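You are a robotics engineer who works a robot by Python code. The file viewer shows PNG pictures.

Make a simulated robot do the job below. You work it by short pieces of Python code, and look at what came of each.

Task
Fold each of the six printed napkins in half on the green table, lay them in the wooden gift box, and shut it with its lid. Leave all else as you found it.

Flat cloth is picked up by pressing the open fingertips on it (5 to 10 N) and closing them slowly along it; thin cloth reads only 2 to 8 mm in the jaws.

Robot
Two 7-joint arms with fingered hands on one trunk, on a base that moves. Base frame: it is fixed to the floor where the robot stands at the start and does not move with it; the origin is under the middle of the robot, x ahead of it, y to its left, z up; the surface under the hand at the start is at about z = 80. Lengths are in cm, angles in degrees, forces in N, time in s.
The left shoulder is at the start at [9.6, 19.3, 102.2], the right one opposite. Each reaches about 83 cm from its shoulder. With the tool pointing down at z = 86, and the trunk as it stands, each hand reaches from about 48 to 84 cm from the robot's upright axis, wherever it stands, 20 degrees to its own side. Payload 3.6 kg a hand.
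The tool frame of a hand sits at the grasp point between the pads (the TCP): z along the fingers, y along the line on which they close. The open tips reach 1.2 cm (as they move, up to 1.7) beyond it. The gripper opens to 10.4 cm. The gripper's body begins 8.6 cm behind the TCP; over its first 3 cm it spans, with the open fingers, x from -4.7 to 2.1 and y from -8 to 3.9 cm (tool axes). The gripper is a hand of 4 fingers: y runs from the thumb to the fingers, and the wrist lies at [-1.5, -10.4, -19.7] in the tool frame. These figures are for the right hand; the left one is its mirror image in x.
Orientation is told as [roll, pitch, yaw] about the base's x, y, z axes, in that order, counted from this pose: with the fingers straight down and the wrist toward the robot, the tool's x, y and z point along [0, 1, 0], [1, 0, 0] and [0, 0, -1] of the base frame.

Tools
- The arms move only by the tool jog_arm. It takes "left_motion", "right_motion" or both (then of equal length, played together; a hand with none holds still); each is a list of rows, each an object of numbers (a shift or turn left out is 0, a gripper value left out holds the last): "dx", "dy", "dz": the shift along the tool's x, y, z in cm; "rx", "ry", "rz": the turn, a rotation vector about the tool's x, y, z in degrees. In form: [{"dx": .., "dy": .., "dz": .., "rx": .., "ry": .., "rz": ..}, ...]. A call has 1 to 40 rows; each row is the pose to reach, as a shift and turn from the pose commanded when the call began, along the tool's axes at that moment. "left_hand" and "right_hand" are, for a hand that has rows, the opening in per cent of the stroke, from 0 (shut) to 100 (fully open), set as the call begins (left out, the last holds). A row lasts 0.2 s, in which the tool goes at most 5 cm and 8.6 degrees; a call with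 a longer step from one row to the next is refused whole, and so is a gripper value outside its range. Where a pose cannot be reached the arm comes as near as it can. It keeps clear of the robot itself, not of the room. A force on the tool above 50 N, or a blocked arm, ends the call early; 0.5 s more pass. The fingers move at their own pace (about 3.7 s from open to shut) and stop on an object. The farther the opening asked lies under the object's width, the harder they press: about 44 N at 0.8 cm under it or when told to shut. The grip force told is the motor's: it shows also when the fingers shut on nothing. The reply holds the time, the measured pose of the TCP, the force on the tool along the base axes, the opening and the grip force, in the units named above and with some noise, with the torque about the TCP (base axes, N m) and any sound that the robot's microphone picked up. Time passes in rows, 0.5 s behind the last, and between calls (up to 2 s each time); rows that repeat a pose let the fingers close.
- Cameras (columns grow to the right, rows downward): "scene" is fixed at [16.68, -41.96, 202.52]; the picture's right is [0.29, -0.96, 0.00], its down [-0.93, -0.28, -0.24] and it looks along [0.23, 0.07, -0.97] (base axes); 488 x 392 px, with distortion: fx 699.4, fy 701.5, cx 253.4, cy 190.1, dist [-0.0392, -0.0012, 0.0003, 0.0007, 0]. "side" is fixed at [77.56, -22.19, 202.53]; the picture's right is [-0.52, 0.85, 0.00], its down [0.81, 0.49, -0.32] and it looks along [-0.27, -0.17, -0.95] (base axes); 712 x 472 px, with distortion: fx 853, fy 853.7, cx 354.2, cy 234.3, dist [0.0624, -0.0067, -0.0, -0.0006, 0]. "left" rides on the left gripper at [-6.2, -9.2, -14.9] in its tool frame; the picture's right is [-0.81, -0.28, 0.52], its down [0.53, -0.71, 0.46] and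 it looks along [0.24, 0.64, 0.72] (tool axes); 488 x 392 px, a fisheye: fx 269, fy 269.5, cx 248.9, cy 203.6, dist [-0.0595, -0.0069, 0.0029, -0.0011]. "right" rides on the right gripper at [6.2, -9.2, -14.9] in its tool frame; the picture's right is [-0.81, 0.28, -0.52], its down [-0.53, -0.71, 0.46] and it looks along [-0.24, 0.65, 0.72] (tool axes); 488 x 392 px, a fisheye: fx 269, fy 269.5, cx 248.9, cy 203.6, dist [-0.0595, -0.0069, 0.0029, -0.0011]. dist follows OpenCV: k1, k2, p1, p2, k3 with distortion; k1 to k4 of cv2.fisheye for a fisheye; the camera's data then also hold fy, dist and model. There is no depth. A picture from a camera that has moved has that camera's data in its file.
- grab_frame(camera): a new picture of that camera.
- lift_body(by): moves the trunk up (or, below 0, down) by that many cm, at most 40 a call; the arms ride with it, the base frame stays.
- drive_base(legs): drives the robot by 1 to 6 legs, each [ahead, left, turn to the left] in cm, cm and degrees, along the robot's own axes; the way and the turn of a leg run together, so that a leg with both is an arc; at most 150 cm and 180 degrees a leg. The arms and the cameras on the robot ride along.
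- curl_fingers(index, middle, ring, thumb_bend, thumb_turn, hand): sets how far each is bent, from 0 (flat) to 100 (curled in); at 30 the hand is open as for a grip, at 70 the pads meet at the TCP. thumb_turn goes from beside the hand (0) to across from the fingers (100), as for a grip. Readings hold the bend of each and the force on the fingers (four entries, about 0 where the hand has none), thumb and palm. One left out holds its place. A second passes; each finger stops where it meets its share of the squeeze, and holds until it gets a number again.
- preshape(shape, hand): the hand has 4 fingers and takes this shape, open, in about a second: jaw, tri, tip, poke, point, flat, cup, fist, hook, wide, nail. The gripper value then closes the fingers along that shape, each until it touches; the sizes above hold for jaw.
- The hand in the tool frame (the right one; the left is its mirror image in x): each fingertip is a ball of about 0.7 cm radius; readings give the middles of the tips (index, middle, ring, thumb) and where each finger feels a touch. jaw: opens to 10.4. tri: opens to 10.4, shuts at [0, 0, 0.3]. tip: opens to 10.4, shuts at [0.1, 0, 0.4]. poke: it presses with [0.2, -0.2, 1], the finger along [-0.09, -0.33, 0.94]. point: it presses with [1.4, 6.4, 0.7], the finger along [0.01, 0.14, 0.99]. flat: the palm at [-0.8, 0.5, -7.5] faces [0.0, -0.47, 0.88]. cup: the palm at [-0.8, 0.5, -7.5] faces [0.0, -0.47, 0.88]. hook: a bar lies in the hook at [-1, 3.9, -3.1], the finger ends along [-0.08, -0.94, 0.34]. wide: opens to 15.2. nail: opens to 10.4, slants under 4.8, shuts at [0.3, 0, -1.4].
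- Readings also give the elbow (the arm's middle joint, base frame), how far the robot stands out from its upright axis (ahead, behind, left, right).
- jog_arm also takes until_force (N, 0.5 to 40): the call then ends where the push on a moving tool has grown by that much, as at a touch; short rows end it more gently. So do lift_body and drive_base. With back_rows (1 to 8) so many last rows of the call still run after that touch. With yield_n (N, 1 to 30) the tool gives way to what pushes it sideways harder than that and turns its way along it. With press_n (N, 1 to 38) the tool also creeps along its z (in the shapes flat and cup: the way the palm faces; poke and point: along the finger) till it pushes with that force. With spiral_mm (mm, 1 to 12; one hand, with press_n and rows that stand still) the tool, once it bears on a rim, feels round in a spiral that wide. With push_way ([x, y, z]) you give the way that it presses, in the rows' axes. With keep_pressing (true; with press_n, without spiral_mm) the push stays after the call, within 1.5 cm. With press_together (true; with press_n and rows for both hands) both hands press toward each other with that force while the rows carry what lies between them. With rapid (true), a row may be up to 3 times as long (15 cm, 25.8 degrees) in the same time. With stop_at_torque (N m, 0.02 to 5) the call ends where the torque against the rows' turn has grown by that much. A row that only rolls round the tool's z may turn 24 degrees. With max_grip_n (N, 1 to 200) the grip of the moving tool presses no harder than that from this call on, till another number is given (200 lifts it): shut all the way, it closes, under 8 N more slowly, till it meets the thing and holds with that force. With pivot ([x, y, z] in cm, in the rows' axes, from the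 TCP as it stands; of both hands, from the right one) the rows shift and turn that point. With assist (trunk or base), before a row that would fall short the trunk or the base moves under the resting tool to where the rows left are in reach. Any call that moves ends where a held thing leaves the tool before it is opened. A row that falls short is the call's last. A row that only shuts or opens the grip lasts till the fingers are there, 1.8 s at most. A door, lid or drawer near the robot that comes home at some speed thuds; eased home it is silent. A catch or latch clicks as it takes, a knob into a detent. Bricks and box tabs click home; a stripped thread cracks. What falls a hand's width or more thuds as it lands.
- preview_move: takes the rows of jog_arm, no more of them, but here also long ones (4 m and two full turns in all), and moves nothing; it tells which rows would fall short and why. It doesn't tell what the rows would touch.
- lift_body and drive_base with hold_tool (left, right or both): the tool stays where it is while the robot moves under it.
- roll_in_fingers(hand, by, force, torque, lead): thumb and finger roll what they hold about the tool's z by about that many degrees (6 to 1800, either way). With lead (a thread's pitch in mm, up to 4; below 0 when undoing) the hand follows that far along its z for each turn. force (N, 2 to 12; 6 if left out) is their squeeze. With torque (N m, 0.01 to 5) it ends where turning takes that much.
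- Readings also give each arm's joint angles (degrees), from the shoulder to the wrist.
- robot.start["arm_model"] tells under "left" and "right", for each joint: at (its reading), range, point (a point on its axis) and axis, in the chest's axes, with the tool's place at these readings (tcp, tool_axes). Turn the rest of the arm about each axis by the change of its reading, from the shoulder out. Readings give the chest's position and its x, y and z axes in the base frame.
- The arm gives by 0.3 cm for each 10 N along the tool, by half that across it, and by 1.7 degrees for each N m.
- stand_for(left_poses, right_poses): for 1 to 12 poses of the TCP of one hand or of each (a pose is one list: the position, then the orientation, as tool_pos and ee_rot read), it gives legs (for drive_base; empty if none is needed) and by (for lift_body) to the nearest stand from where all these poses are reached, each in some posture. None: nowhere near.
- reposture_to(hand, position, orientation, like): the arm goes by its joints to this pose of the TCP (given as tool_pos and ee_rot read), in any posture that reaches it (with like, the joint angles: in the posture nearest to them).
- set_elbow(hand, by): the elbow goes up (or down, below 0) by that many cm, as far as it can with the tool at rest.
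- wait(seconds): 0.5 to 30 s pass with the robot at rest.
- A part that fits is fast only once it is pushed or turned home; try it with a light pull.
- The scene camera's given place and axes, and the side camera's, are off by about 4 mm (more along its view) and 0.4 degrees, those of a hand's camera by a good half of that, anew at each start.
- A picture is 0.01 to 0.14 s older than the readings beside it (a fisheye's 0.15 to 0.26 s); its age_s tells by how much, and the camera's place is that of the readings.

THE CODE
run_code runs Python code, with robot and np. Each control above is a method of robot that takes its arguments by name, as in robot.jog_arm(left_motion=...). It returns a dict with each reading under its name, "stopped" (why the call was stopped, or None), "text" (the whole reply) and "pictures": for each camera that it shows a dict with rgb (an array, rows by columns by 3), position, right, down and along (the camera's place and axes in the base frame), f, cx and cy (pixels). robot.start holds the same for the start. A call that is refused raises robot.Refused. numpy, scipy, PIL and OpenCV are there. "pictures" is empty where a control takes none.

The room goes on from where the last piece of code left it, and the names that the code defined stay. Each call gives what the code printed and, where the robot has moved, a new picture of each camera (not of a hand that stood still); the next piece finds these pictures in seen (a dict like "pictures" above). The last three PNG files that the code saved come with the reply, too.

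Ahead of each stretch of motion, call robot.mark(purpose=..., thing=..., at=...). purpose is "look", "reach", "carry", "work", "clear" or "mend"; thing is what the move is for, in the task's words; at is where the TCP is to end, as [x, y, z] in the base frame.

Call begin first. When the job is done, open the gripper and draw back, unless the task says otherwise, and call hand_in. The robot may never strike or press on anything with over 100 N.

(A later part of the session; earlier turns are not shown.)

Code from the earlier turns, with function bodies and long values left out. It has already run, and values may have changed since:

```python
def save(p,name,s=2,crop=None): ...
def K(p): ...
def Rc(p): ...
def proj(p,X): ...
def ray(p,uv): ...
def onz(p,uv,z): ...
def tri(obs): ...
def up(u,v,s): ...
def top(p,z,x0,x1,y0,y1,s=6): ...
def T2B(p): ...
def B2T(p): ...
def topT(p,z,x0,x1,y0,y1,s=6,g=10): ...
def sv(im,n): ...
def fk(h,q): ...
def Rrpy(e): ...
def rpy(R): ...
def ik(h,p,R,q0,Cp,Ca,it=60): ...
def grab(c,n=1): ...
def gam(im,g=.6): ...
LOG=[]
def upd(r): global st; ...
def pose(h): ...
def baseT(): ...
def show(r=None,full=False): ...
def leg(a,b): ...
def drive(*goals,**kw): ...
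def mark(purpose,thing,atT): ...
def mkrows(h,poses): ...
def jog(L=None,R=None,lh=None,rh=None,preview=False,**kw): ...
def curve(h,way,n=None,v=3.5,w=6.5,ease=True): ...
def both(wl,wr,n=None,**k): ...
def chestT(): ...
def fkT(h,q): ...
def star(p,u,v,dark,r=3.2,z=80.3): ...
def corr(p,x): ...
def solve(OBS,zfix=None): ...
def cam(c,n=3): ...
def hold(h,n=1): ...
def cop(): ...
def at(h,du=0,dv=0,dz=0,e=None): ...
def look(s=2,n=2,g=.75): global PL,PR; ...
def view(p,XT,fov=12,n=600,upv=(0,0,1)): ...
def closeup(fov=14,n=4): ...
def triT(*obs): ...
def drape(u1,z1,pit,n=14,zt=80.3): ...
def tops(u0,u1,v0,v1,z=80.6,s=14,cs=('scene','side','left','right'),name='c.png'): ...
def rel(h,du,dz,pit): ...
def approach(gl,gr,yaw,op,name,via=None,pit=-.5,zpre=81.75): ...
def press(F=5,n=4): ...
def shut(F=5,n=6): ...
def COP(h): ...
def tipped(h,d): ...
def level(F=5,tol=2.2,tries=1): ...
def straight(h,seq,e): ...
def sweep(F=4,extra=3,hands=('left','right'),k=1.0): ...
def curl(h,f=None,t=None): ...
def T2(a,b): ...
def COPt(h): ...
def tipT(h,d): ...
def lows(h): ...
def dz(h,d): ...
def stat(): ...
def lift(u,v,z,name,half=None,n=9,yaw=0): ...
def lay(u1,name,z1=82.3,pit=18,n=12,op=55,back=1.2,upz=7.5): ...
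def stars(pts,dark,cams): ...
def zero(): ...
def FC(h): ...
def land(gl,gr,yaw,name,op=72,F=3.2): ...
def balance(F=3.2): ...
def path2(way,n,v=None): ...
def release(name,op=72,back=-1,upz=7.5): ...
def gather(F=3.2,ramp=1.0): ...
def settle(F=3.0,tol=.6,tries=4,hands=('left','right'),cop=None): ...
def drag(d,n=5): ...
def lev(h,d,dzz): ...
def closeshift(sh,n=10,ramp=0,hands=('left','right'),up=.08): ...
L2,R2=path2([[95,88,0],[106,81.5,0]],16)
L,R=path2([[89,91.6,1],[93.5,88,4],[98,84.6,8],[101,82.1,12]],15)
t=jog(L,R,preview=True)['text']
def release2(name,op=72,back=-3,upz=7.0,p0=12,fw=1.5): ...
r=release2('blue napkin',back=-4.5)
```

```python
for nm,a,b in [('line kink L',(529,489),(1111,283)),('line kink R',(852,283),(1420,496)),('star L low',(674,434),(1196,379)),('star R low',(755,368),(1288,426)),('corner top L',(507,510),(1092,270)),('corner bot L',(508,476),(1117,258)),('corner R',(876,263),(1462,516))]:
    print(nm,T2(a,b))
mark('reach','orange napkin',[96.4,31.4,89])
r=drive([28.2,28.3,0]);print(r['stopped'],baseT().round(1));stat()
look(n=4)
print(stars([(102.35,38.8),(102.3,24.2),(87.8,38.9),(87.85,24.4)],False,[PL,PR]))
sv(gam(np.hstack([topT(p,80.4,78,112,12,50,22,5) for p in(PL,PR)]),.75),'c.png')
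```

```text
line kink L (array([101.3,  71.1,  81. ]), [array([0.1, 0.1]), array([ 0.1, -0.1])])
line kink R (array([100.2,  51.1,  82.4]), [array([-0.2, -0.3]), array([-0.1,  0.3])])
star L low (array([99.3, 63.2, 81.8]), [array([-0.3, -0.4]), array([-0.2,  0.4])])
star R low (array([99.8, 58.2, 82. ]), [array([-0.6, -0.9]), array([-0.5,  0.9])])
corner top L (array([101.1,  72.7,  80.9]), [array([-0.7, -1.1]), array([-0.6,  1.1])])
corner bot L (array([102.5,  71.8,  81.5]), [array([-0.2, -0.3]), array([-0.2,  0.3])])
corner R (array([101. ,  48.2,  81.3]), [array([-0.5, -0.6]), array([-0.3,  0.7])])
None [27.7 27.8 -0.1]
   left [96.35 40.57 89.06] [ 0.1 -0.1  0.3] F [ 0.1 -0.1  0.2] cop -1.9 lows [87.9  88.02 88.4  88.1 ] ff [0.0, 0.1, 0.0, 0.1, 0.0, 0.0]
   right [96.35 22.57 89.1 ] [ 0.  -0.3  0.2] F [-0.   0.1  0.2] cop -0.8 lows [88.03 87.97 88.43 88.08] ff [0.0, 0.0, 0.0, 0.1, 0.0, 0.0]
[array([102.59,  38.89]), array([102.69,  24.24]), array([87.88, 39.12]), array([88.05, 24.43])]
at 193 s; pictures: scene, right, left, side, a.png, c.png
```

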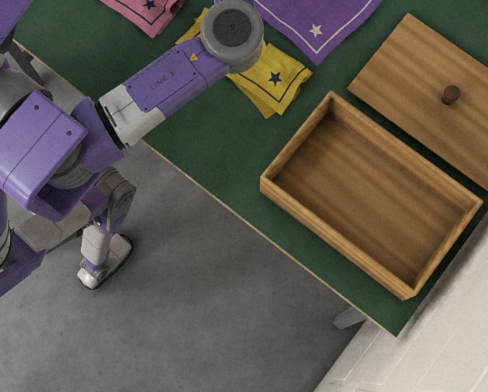

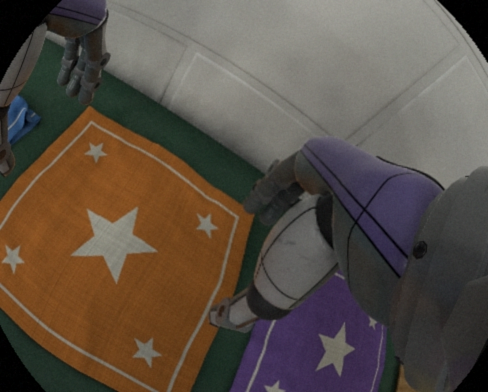

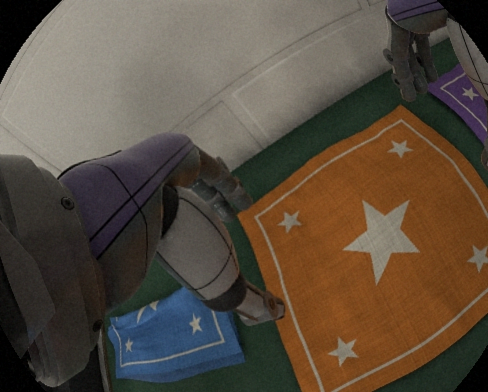

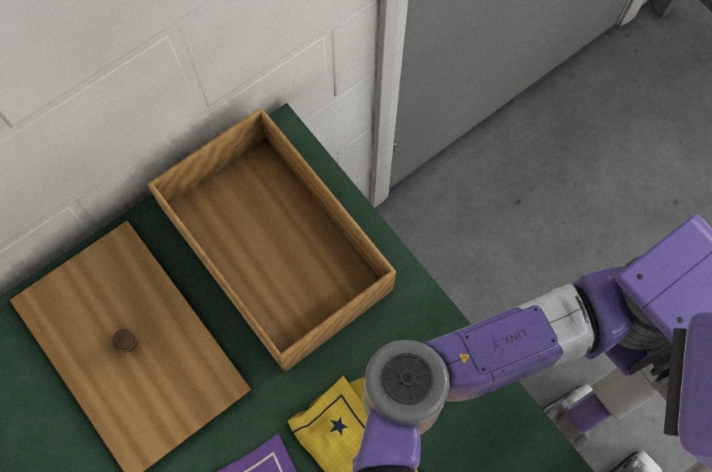

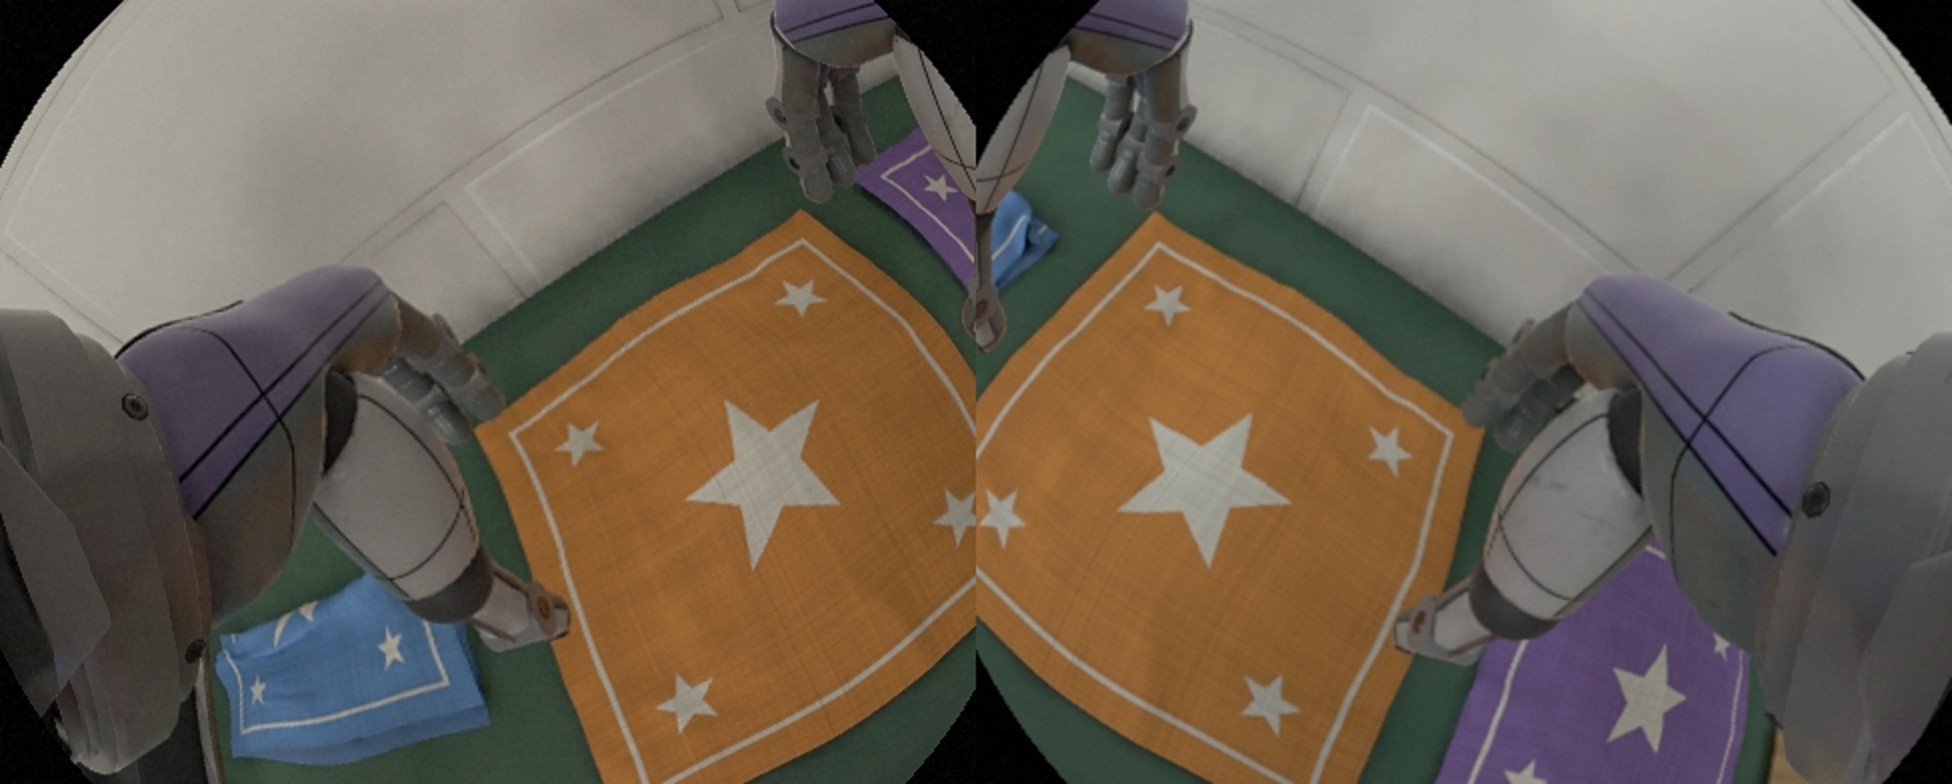

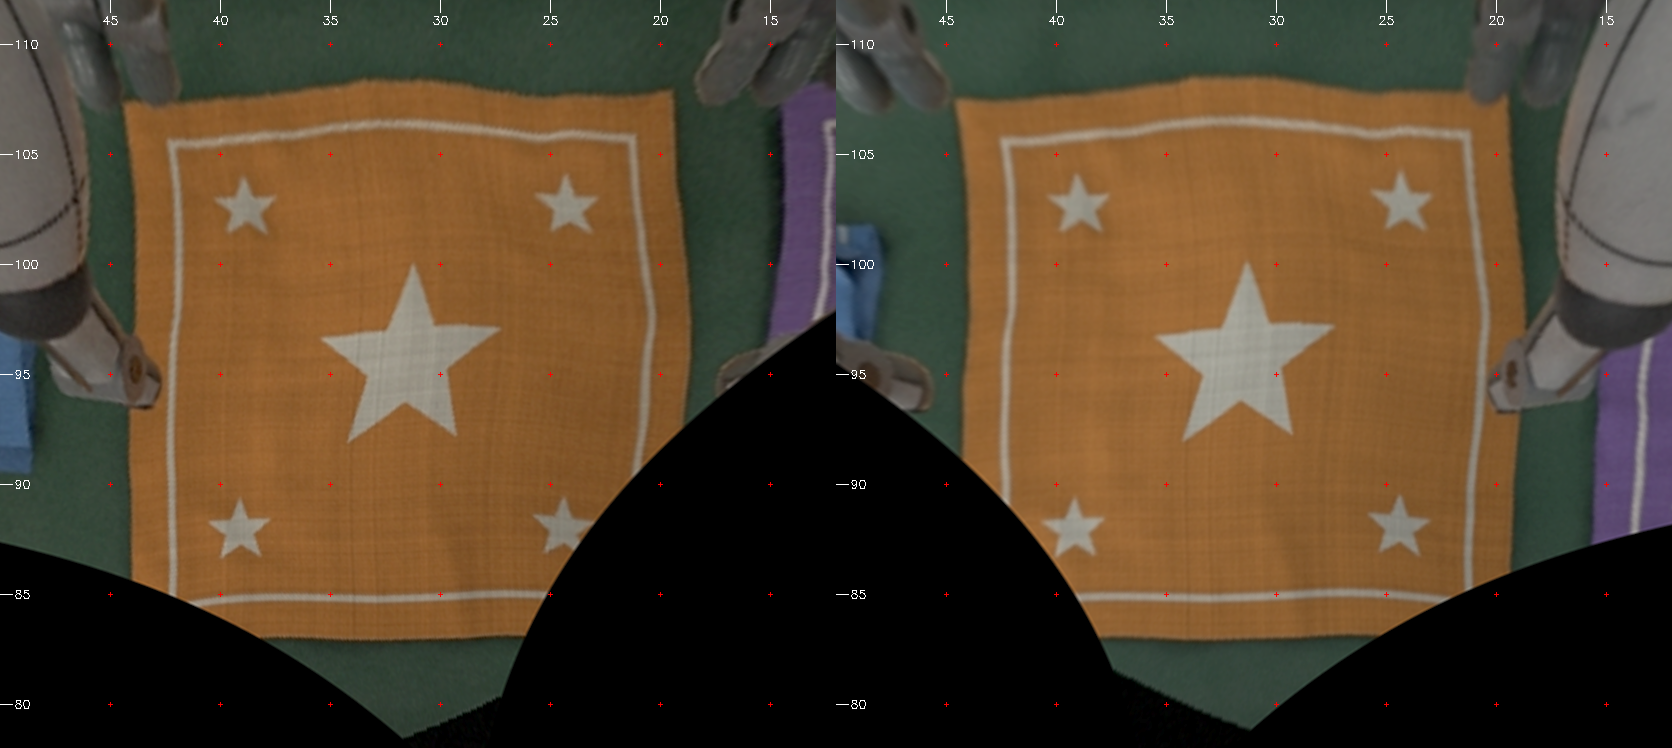

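```python
def touchdown(gl,gr,yaw,name,z=81.04,pit=-.55,op=72):
    zero()
    mark('reach',name,[(gl[0]+gr[0])/2,(gl[1]+gr[1])/2,81.2])
    W=[]
    for h,g in(('left',gl),('right',gr)):
        p=pose(h)[0];d=np.array(g)-p[:2];D=np.linalg.norm(d);w=[]
        if D>3 and p[2]>85.5: w.append([*(np.array(g)-d/D*min(1.2,D/3)),84.8,0,pit,yaw])
        W.append(w+[[*g,81.7,0,pit,yaw]])
    L,R=both(*W)
    L+=[(np.r_[gl,zz],Rrpy([0,pit,yaw])) for zz in(81.3,z)];R+=[(np.r_[gr,zz],Rrpy([0,pit,yaw])) for zz in(81.3,z)]
    r=jog(L,R,lh=op,rh=op,max_grip_n=10)
    print(r['stopped'],[(pose(h)[0].round(2),rpy(pose(h)[1]).round(1),FC(h)) for h in('left','right')])
def trim(F=3.2):
    M=[]
    for h in('left','right'):
        f,c=FC(h);M.append([lev(h,float(np.clip(-.06*c,-.25,.25)) if f>1 else 0,-.05*(F-f)-(.05 if f<.5 else 0))])
    jog(*M);print('trim',[(pose(h)[0].round(2),rpy(pose(h)[1])[1].round(1),FC(h)) for h in('left','right')])
def okload(): return all(2.4<=FC(h)[0]<=4.5 for h in('left','right'))
touchdown((95.7,40.5),(95.8,22.3),0,'orange napkin')
mark('work','orange napkin',[95.7,31.4,81.2])
if not okload(): trim()
if okload():
    gather(3.2,0);closeup(16)
```

```text
None [(array([95.71, 40.47, 81.21]), array([-0. , -0.8,  0. ]), (2.4, 4.5)), (array([95.8 , 22.28, 81.19]), array([ 0. , -0.6,  0.2]), (3.1, 4.7))]
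None [[[-0.6, 1.29, 0.43], [1.02, 1.73, 0.35], [2.9, 0.8, 0.08], [-0.01, -2.8, 0.32]], [[0.59, 0.85, 0.34], [-1.06, 1.55, 0.4], [-2.79, 0.83, -0.01], [-0.01, -2.62, 0.39]]] [(2.4, -1.8), (2.7, -3.8)]
None [[[-0.73, 0.04, 0.36], [1.06, 0.22, 0.34], [2.78, 0.05, 0.12], [-0.06, -1.17, 0.48]], [[0.54, 0.14, 0.38], [-1.08, 0.22, 0.42], [-2.8, 0.02, 0.05], [0.02, -1.39, 0.34]]] [(0.0, 10.1), (0.0, 9.8)]
at 198 s; pictures: scene, right, left, side, a.png, b.png
```

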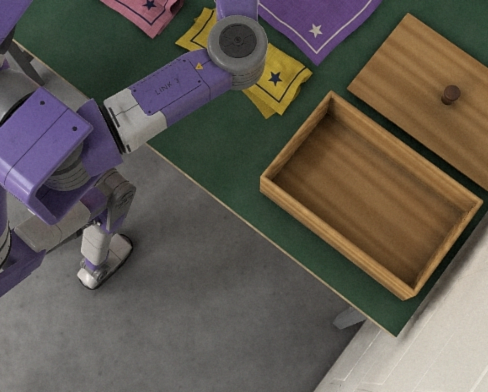

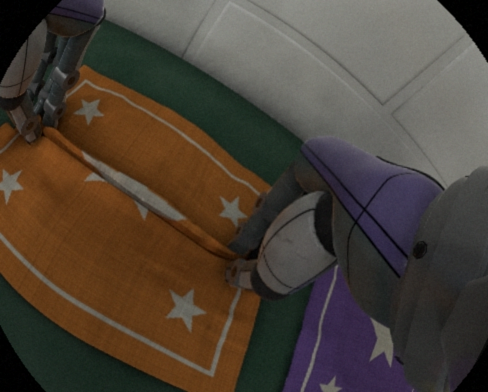

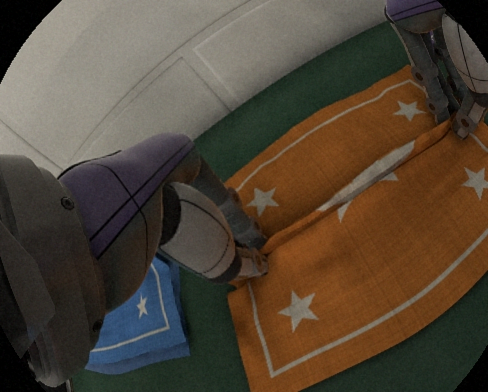

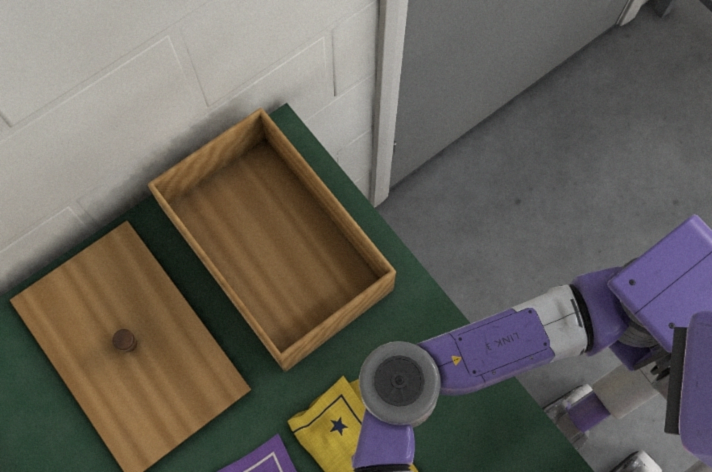

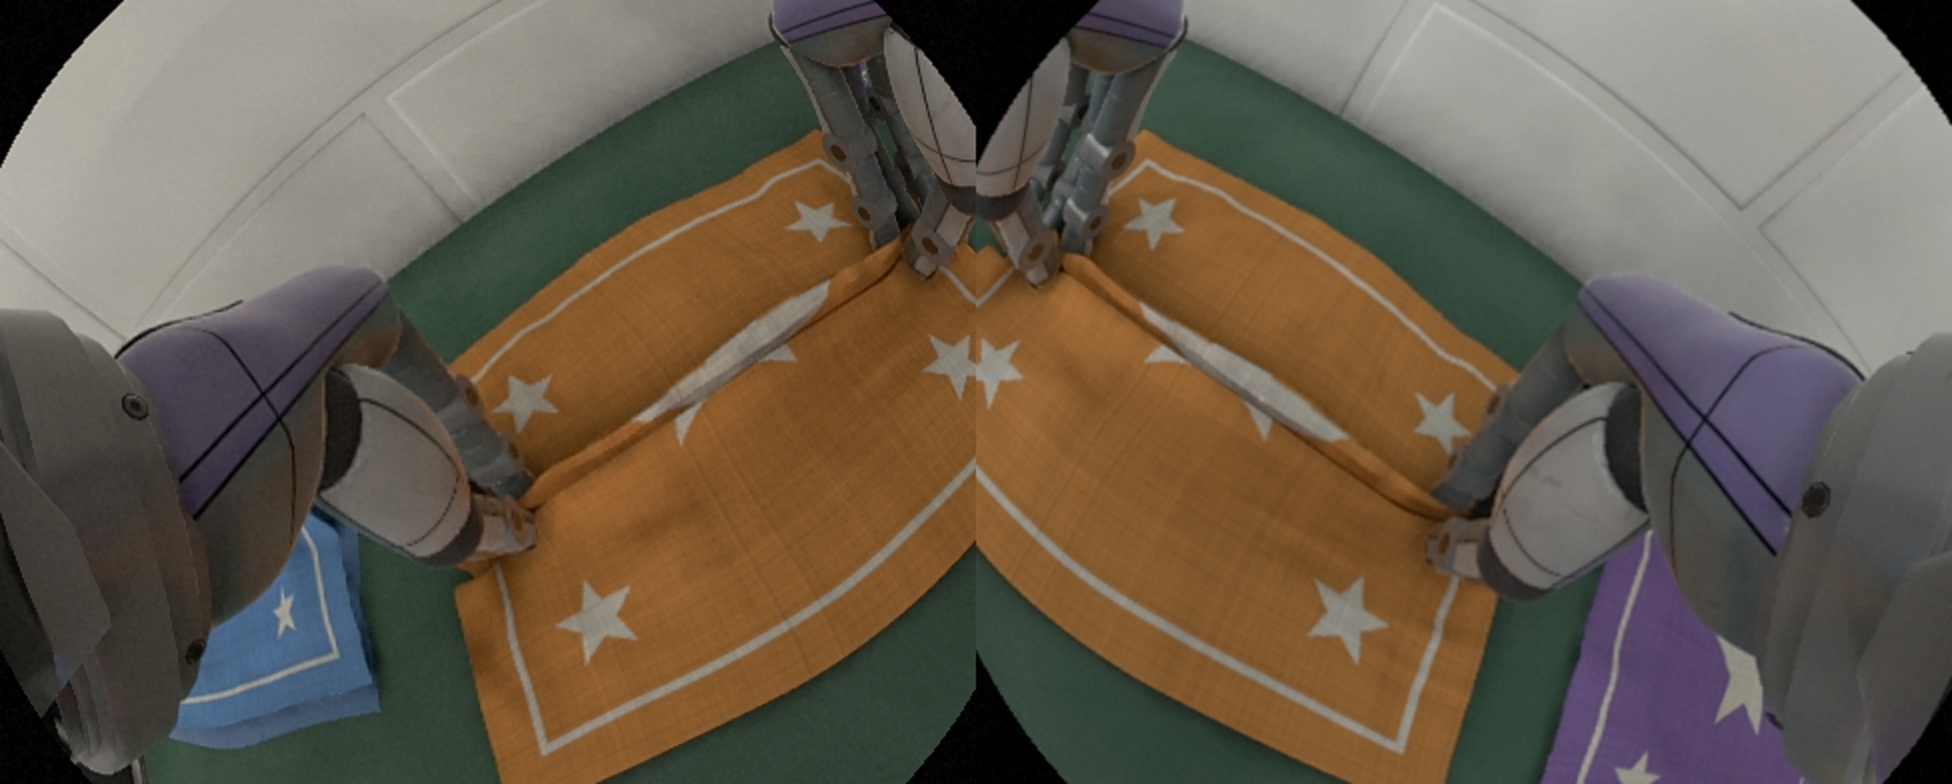

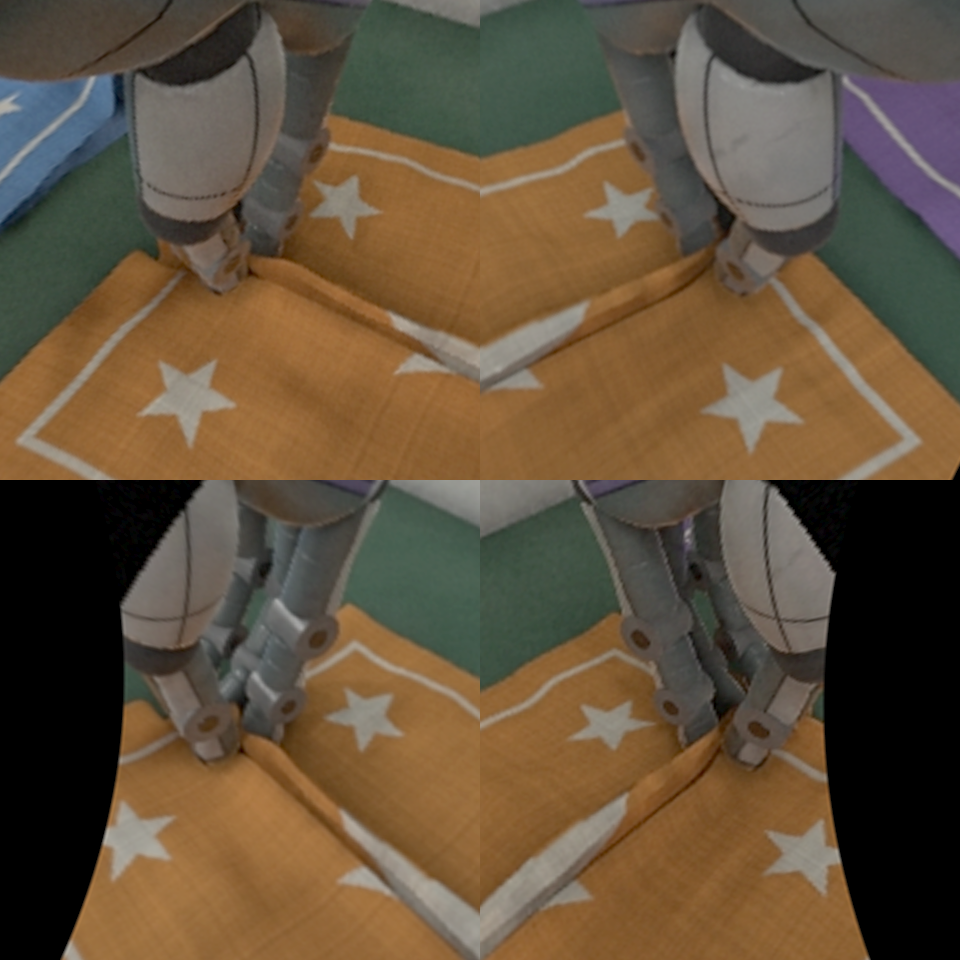

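```python
def liftmid(name,u=85,z=93.5,yaw=0,vc=None):
    pl,Rl=pose('left');pr,Rr=pose('right');half=np.linalg.norm(pl-pr)/2;vc=(pl[1]+pr[1])/2 if vc is None else vc
    e=rpy(Rl);mark('work',name,[u,vc,z]);W=[]
    for p,s in((pl,1),(pr,-1)):
        end=np.array([u,vc+s*half,z]);mid=p+(end-p)*[.3,.3,.72]
        W.append([[*(p+[0,0,2]),*e],[*mid,0,0,e[2]*.6+yaw*.4],[*end,0,0,yaw]])
    r=jog(*both(*W,n=11));print(r['stopped']);return r
liftmid('orange napkin',u=84.5);stat();look(n=4)
```

```text
None
   left [84.51 40.48 93.3 ] [ 0.1 -0.2  0.1] F [ 0.2  0.2 -0.1] cop -2.3 lows [92.16 92.32 92.49 92.12] ff [0.1, 0.0, 0.0, 0.0, 0.0, 0.0]
   right [84.48 22.31 93.33] [ 0.1 -0.2 -0.3] F [ 0.1  0.3 -0.4] cop 1.1 lows [92.37 92.32 92.58 92.29] ff [0.1, 0.0, 0.0, 0.1, 0.1, 0.1]
at 201 s; pictures: scene, right, left, side, a.png
```

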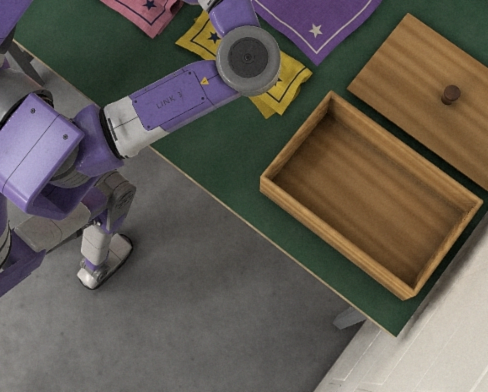

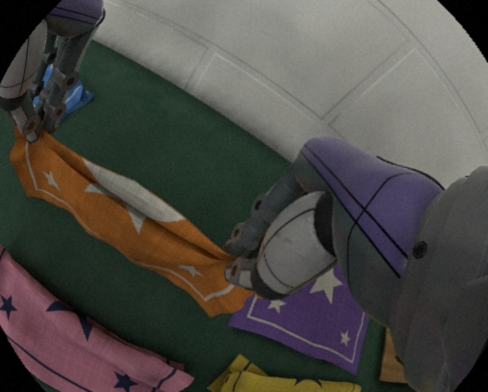

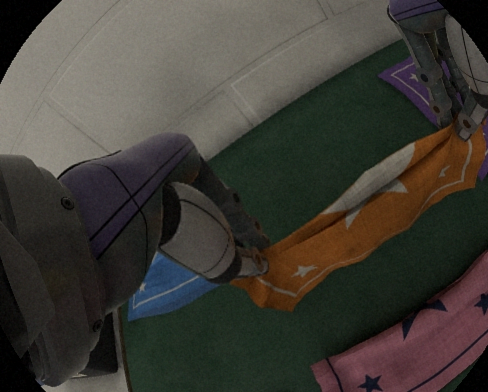

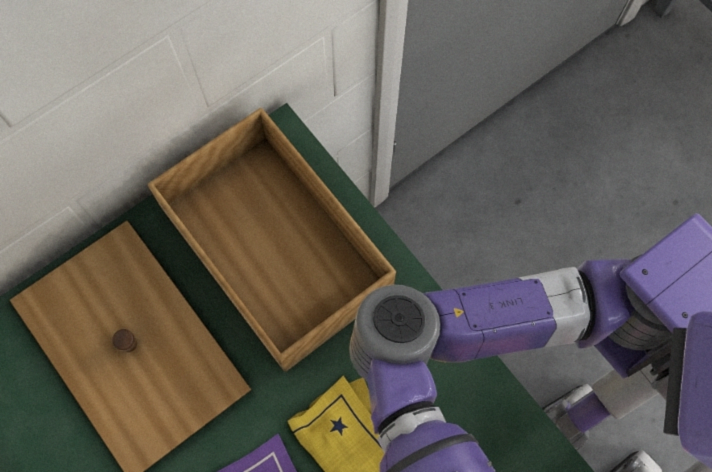

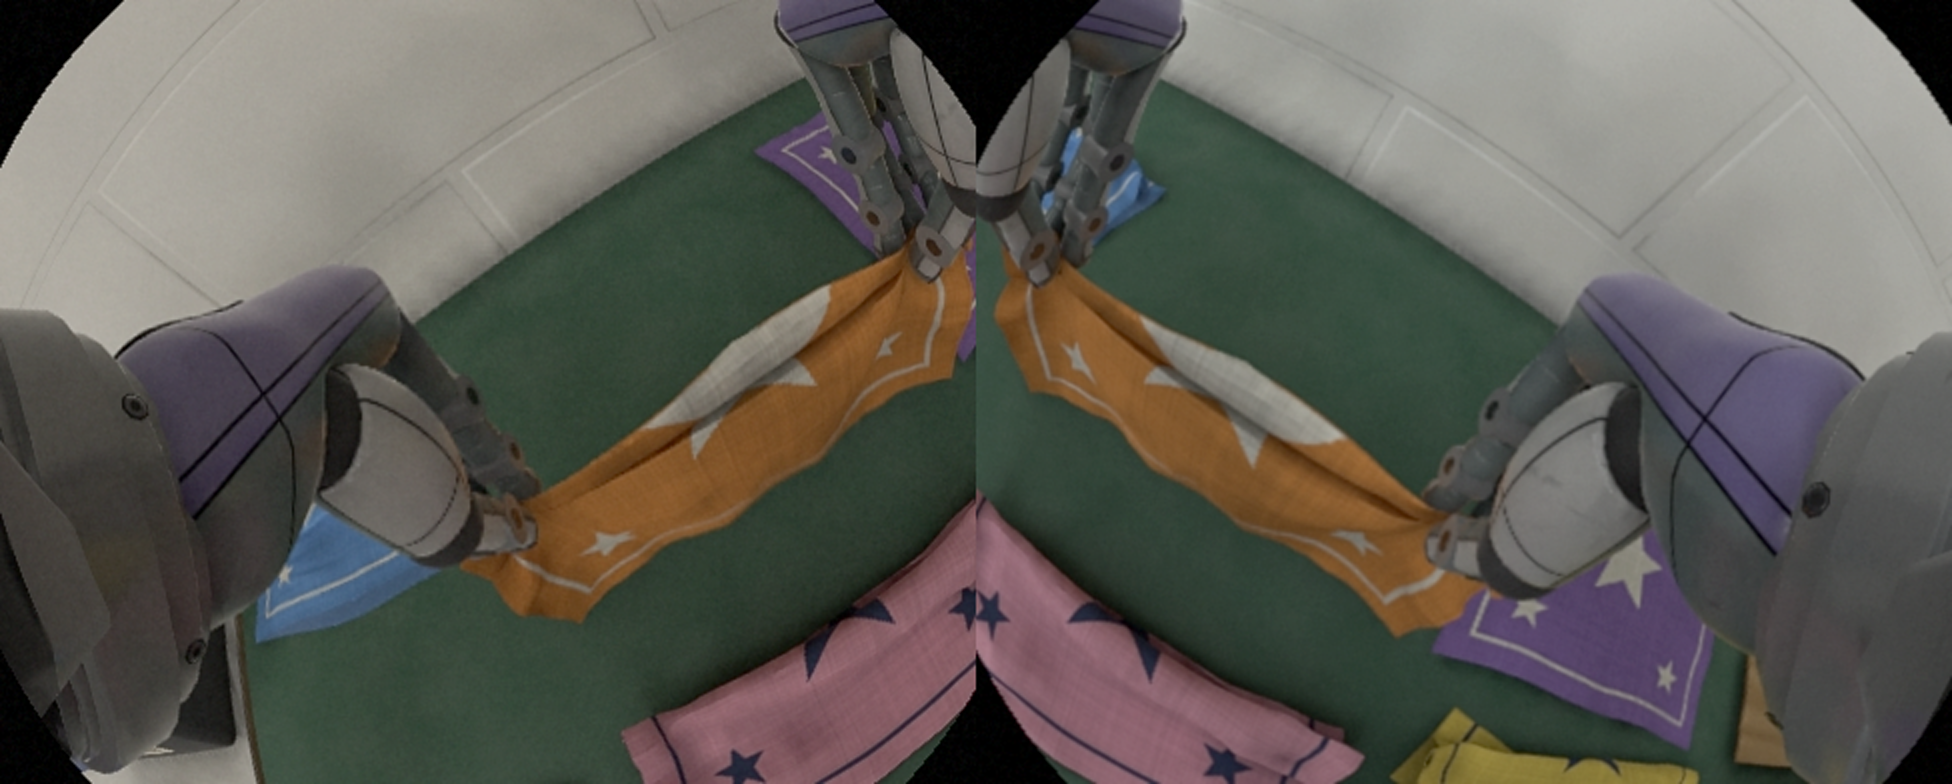

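```python
L,R=path2([[87.5,91.7,1],[92,88,4],[96.5,84.6,8],[99.5,82.1,12]],15)
mark('work','orange napkin',[99.5,31.4,82.1])
r=jog(L,R);print(r['stopped']);stat();look(n=4)
sv(gam(np.hstack([topT(p,80.6,80,110,14,48,24,5) for p in(PL,PR)]),.75),'c.png')
```

```text
None
   left [99.51 40.36 82.13] [-0.2 11.9 -0.1] F [-0.2  0.3  0. ] cop 1.1 lows [80.97 81.15 81.29 81.2 ] ff [0.0, 0.0, 0.0, 0.0, 0.0, 0.0]
   right [99.48 22.3  82.09] [-0.2 11.7  0.3] F [-0.3  0.5 -0.2] cop 2.6 lows [81.15 81.07 81.35 81.34] ff [0.0, 0.0, 0.0, 0.0, 0.1, 0.0]
at 204 s; pictures: scene, right, left, side, a.png, c.png
```

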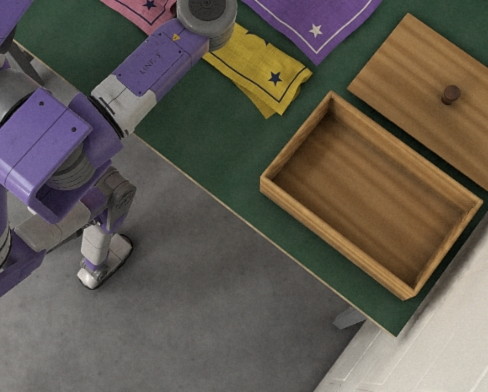

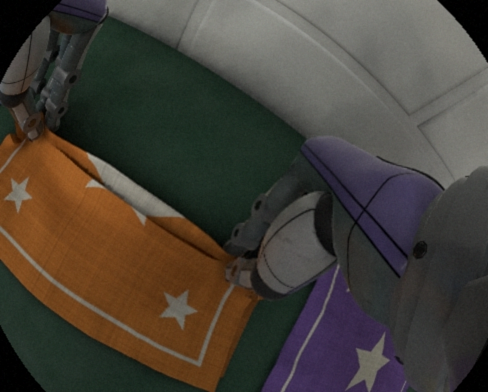

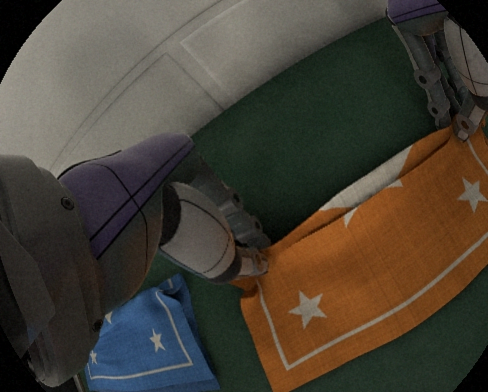

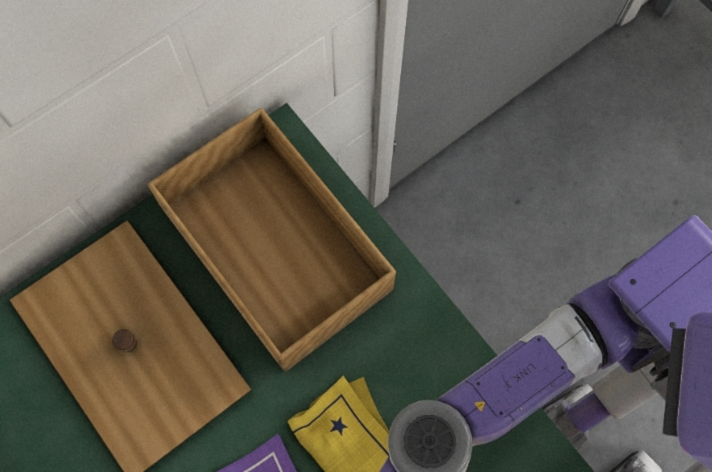

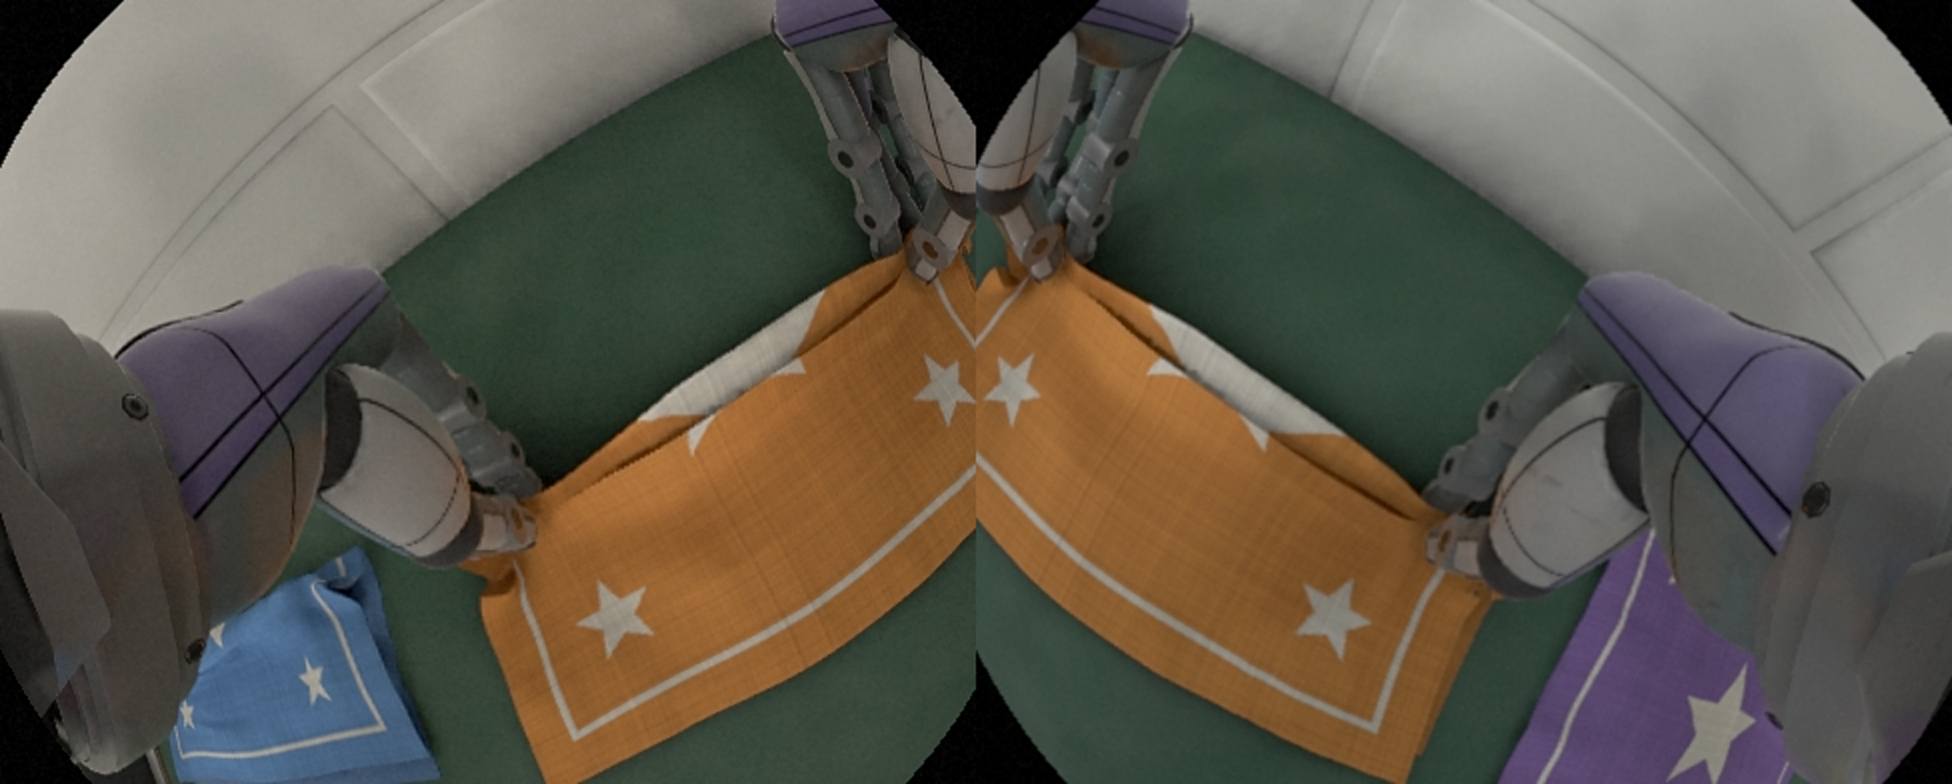

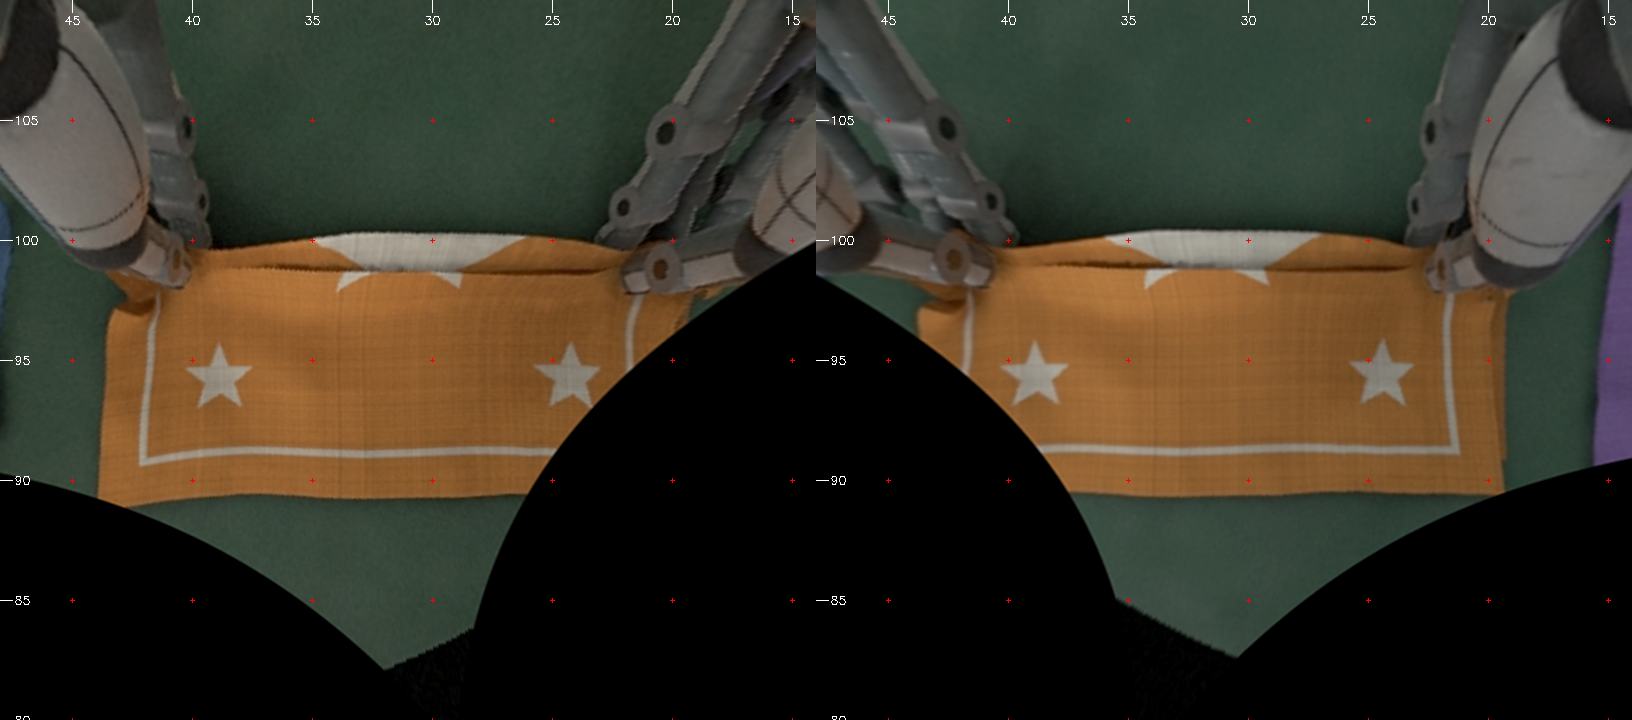

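```python
def release3(name,op=72,back=-4,side=0,upz=7.0,p0=12,fw=1.5,yaw=0):
    pl,pr=pose('left')[0],pose('right')[0];c=(pl+pr)/2
    mark('clear',name,c+[back,side,upz])
    seq=[(.05,0,1),(.2,.05,.9),(.45,.15,.7),(.7,.3,.5),(.9,.6,.3),(1,1.4,.15),(1,3,0)]
    seq=[(a*fw,0,b,k*p0,0) for a,b,k in seq]+[(fw*.7+back*.3,side*.2,upz*.72,0,.2),(fw*.3+back*.7,side*.6,upz*.93,0,.6),(fw*.05+back*.95,side*.9,upz,0,.9),(back,side,upz,0,1)]
    M=[[(p+[a,s,b],Rrpy([0,k,yaw*y])) for a,s,b,k,y in seq] for p in(pl,pr)]
    return jog(*M,lh=op,rh=op,max_grip_n=10)
for l in LOG[-12:]:
    if 'right_elbow' in l: print(l['clock'],B2T(l['right_tool_pos']).round(),B2T(l['right_elbow']).round(1),B2T(l['left_elbow']).round(1),l['stands out'],B2T(l['chest position']).round(1))
r=release3('orange napkin',back=-3.5,side=-7.5);print(r['stopped']);show();look(n=4)
sv(gam(np.hstack([topT(p,80.6,80,110,10,48,22,5) for p in(PL,PR)]),.75),'c.png')
```

```text
174.7 [97. 52. 81.] [ 67.2  28.1 101. ] [64.9 91.2 99.7] [76.0, 29.0, 41.0, 35.0] [ 35.8  56.9 103.6]
177.2 [97. 52. 81.] [ 67.2  28.1 101. ] [64.9 91.2 99.7] [75.0, 29.0, 41.0, 35.0] [ 35.8  56.9 103.6]
178.9 [97. 52. 81.] [ 67.2  28.1 101. ] [65.  91.1 99.7] [73.0, 29.0, 41.0, 35.0] [ 35.8  56.9 103.6]
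181.7 [86. 51. 93.] [ 64.9  23.6 107.1] [ 62.1  95.4 105.1] [63.0, 29.0, 45.0, 40.0] [ 35.9  56.9 103.5]
186.9 [101.  51.  82.] [ 68.7  37.8 102.2] [ 68.3  82.2 101.5] [79.0, 29.0, 32.0, 26.0] [ 35.8  56.9 103.6]
189.4 [96. 51. 89.] [ 67.1  28.2 104.8] [ 65.4  90.6 103.5] [76.0, 29.0, 41.0, 35.0] [ 35.9  56.9 103.5]
192.6 [96. 23. 89.] [ 67.1  -0.8 104.8] [ 65.2  61.5 103.5] [76.0, 29.0, 41.0, 35.0] [ 35.8  27.9 103.5]
194.3 [96. 22. 81.] [ 66.9  -1.6 100.9] [64.6 62.4 99.7] [75.0, 29.0, 42.0, 36.0] [ 35.7  27.8 103.6]
196.8 [96. 22. 81.] [ 66.9  -1.8 100.9] [64.6 62.4 99.7] [73.0, 29.0, 42.0, 36.0] [ 35.7  27.8 103.6]
198.3 [96. 22. 81.] [ 66.9  -1.8 100.9] [64.6 62.4 99.8] [72.0, 29.0, 42.0, 36.0] [ 35.7  27.8 103.6]
200.9 [84. 22. 93.] [ 64.7  -5.9 107.1] [ 61.5  66.9 105.2] [61.0, 29.0, 46.0, 40.0] [ 35.8  27.8 103.6]
204.4 [99. 22. 82.] [ 68.6   5.9 101.9] [ 67.7  55.  101.1] [78.0, 29.0, 34.0, 29.0] [ 35.8  27.8 103.5]
None
t 207.1 stopped: None base [27.7 27.7 -0.1] chest [ 35.8  27.8 103.3] out [76.0, 29.0, 35.0, 41.0]
  left [95.99 32.88 89.11] [0.2 0.3 0. ] F [-0.1  0.4 -0.1] open 7.51 grip 0.1 elb [ 67.  56. 104.] q [130  22 -82  78  60 -79  56]
  right [95.99 14.8  89.11] [ 0.   0.4 -0.1] F [ 0.1  0.4 -0.1] open 7.39 grip 0.1 elb [ 65.  -6. 104.] q [130  34 -83  82  64 -75  51]
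at 207 s; pictures: scene, right, left, side, a.png, c.png
```

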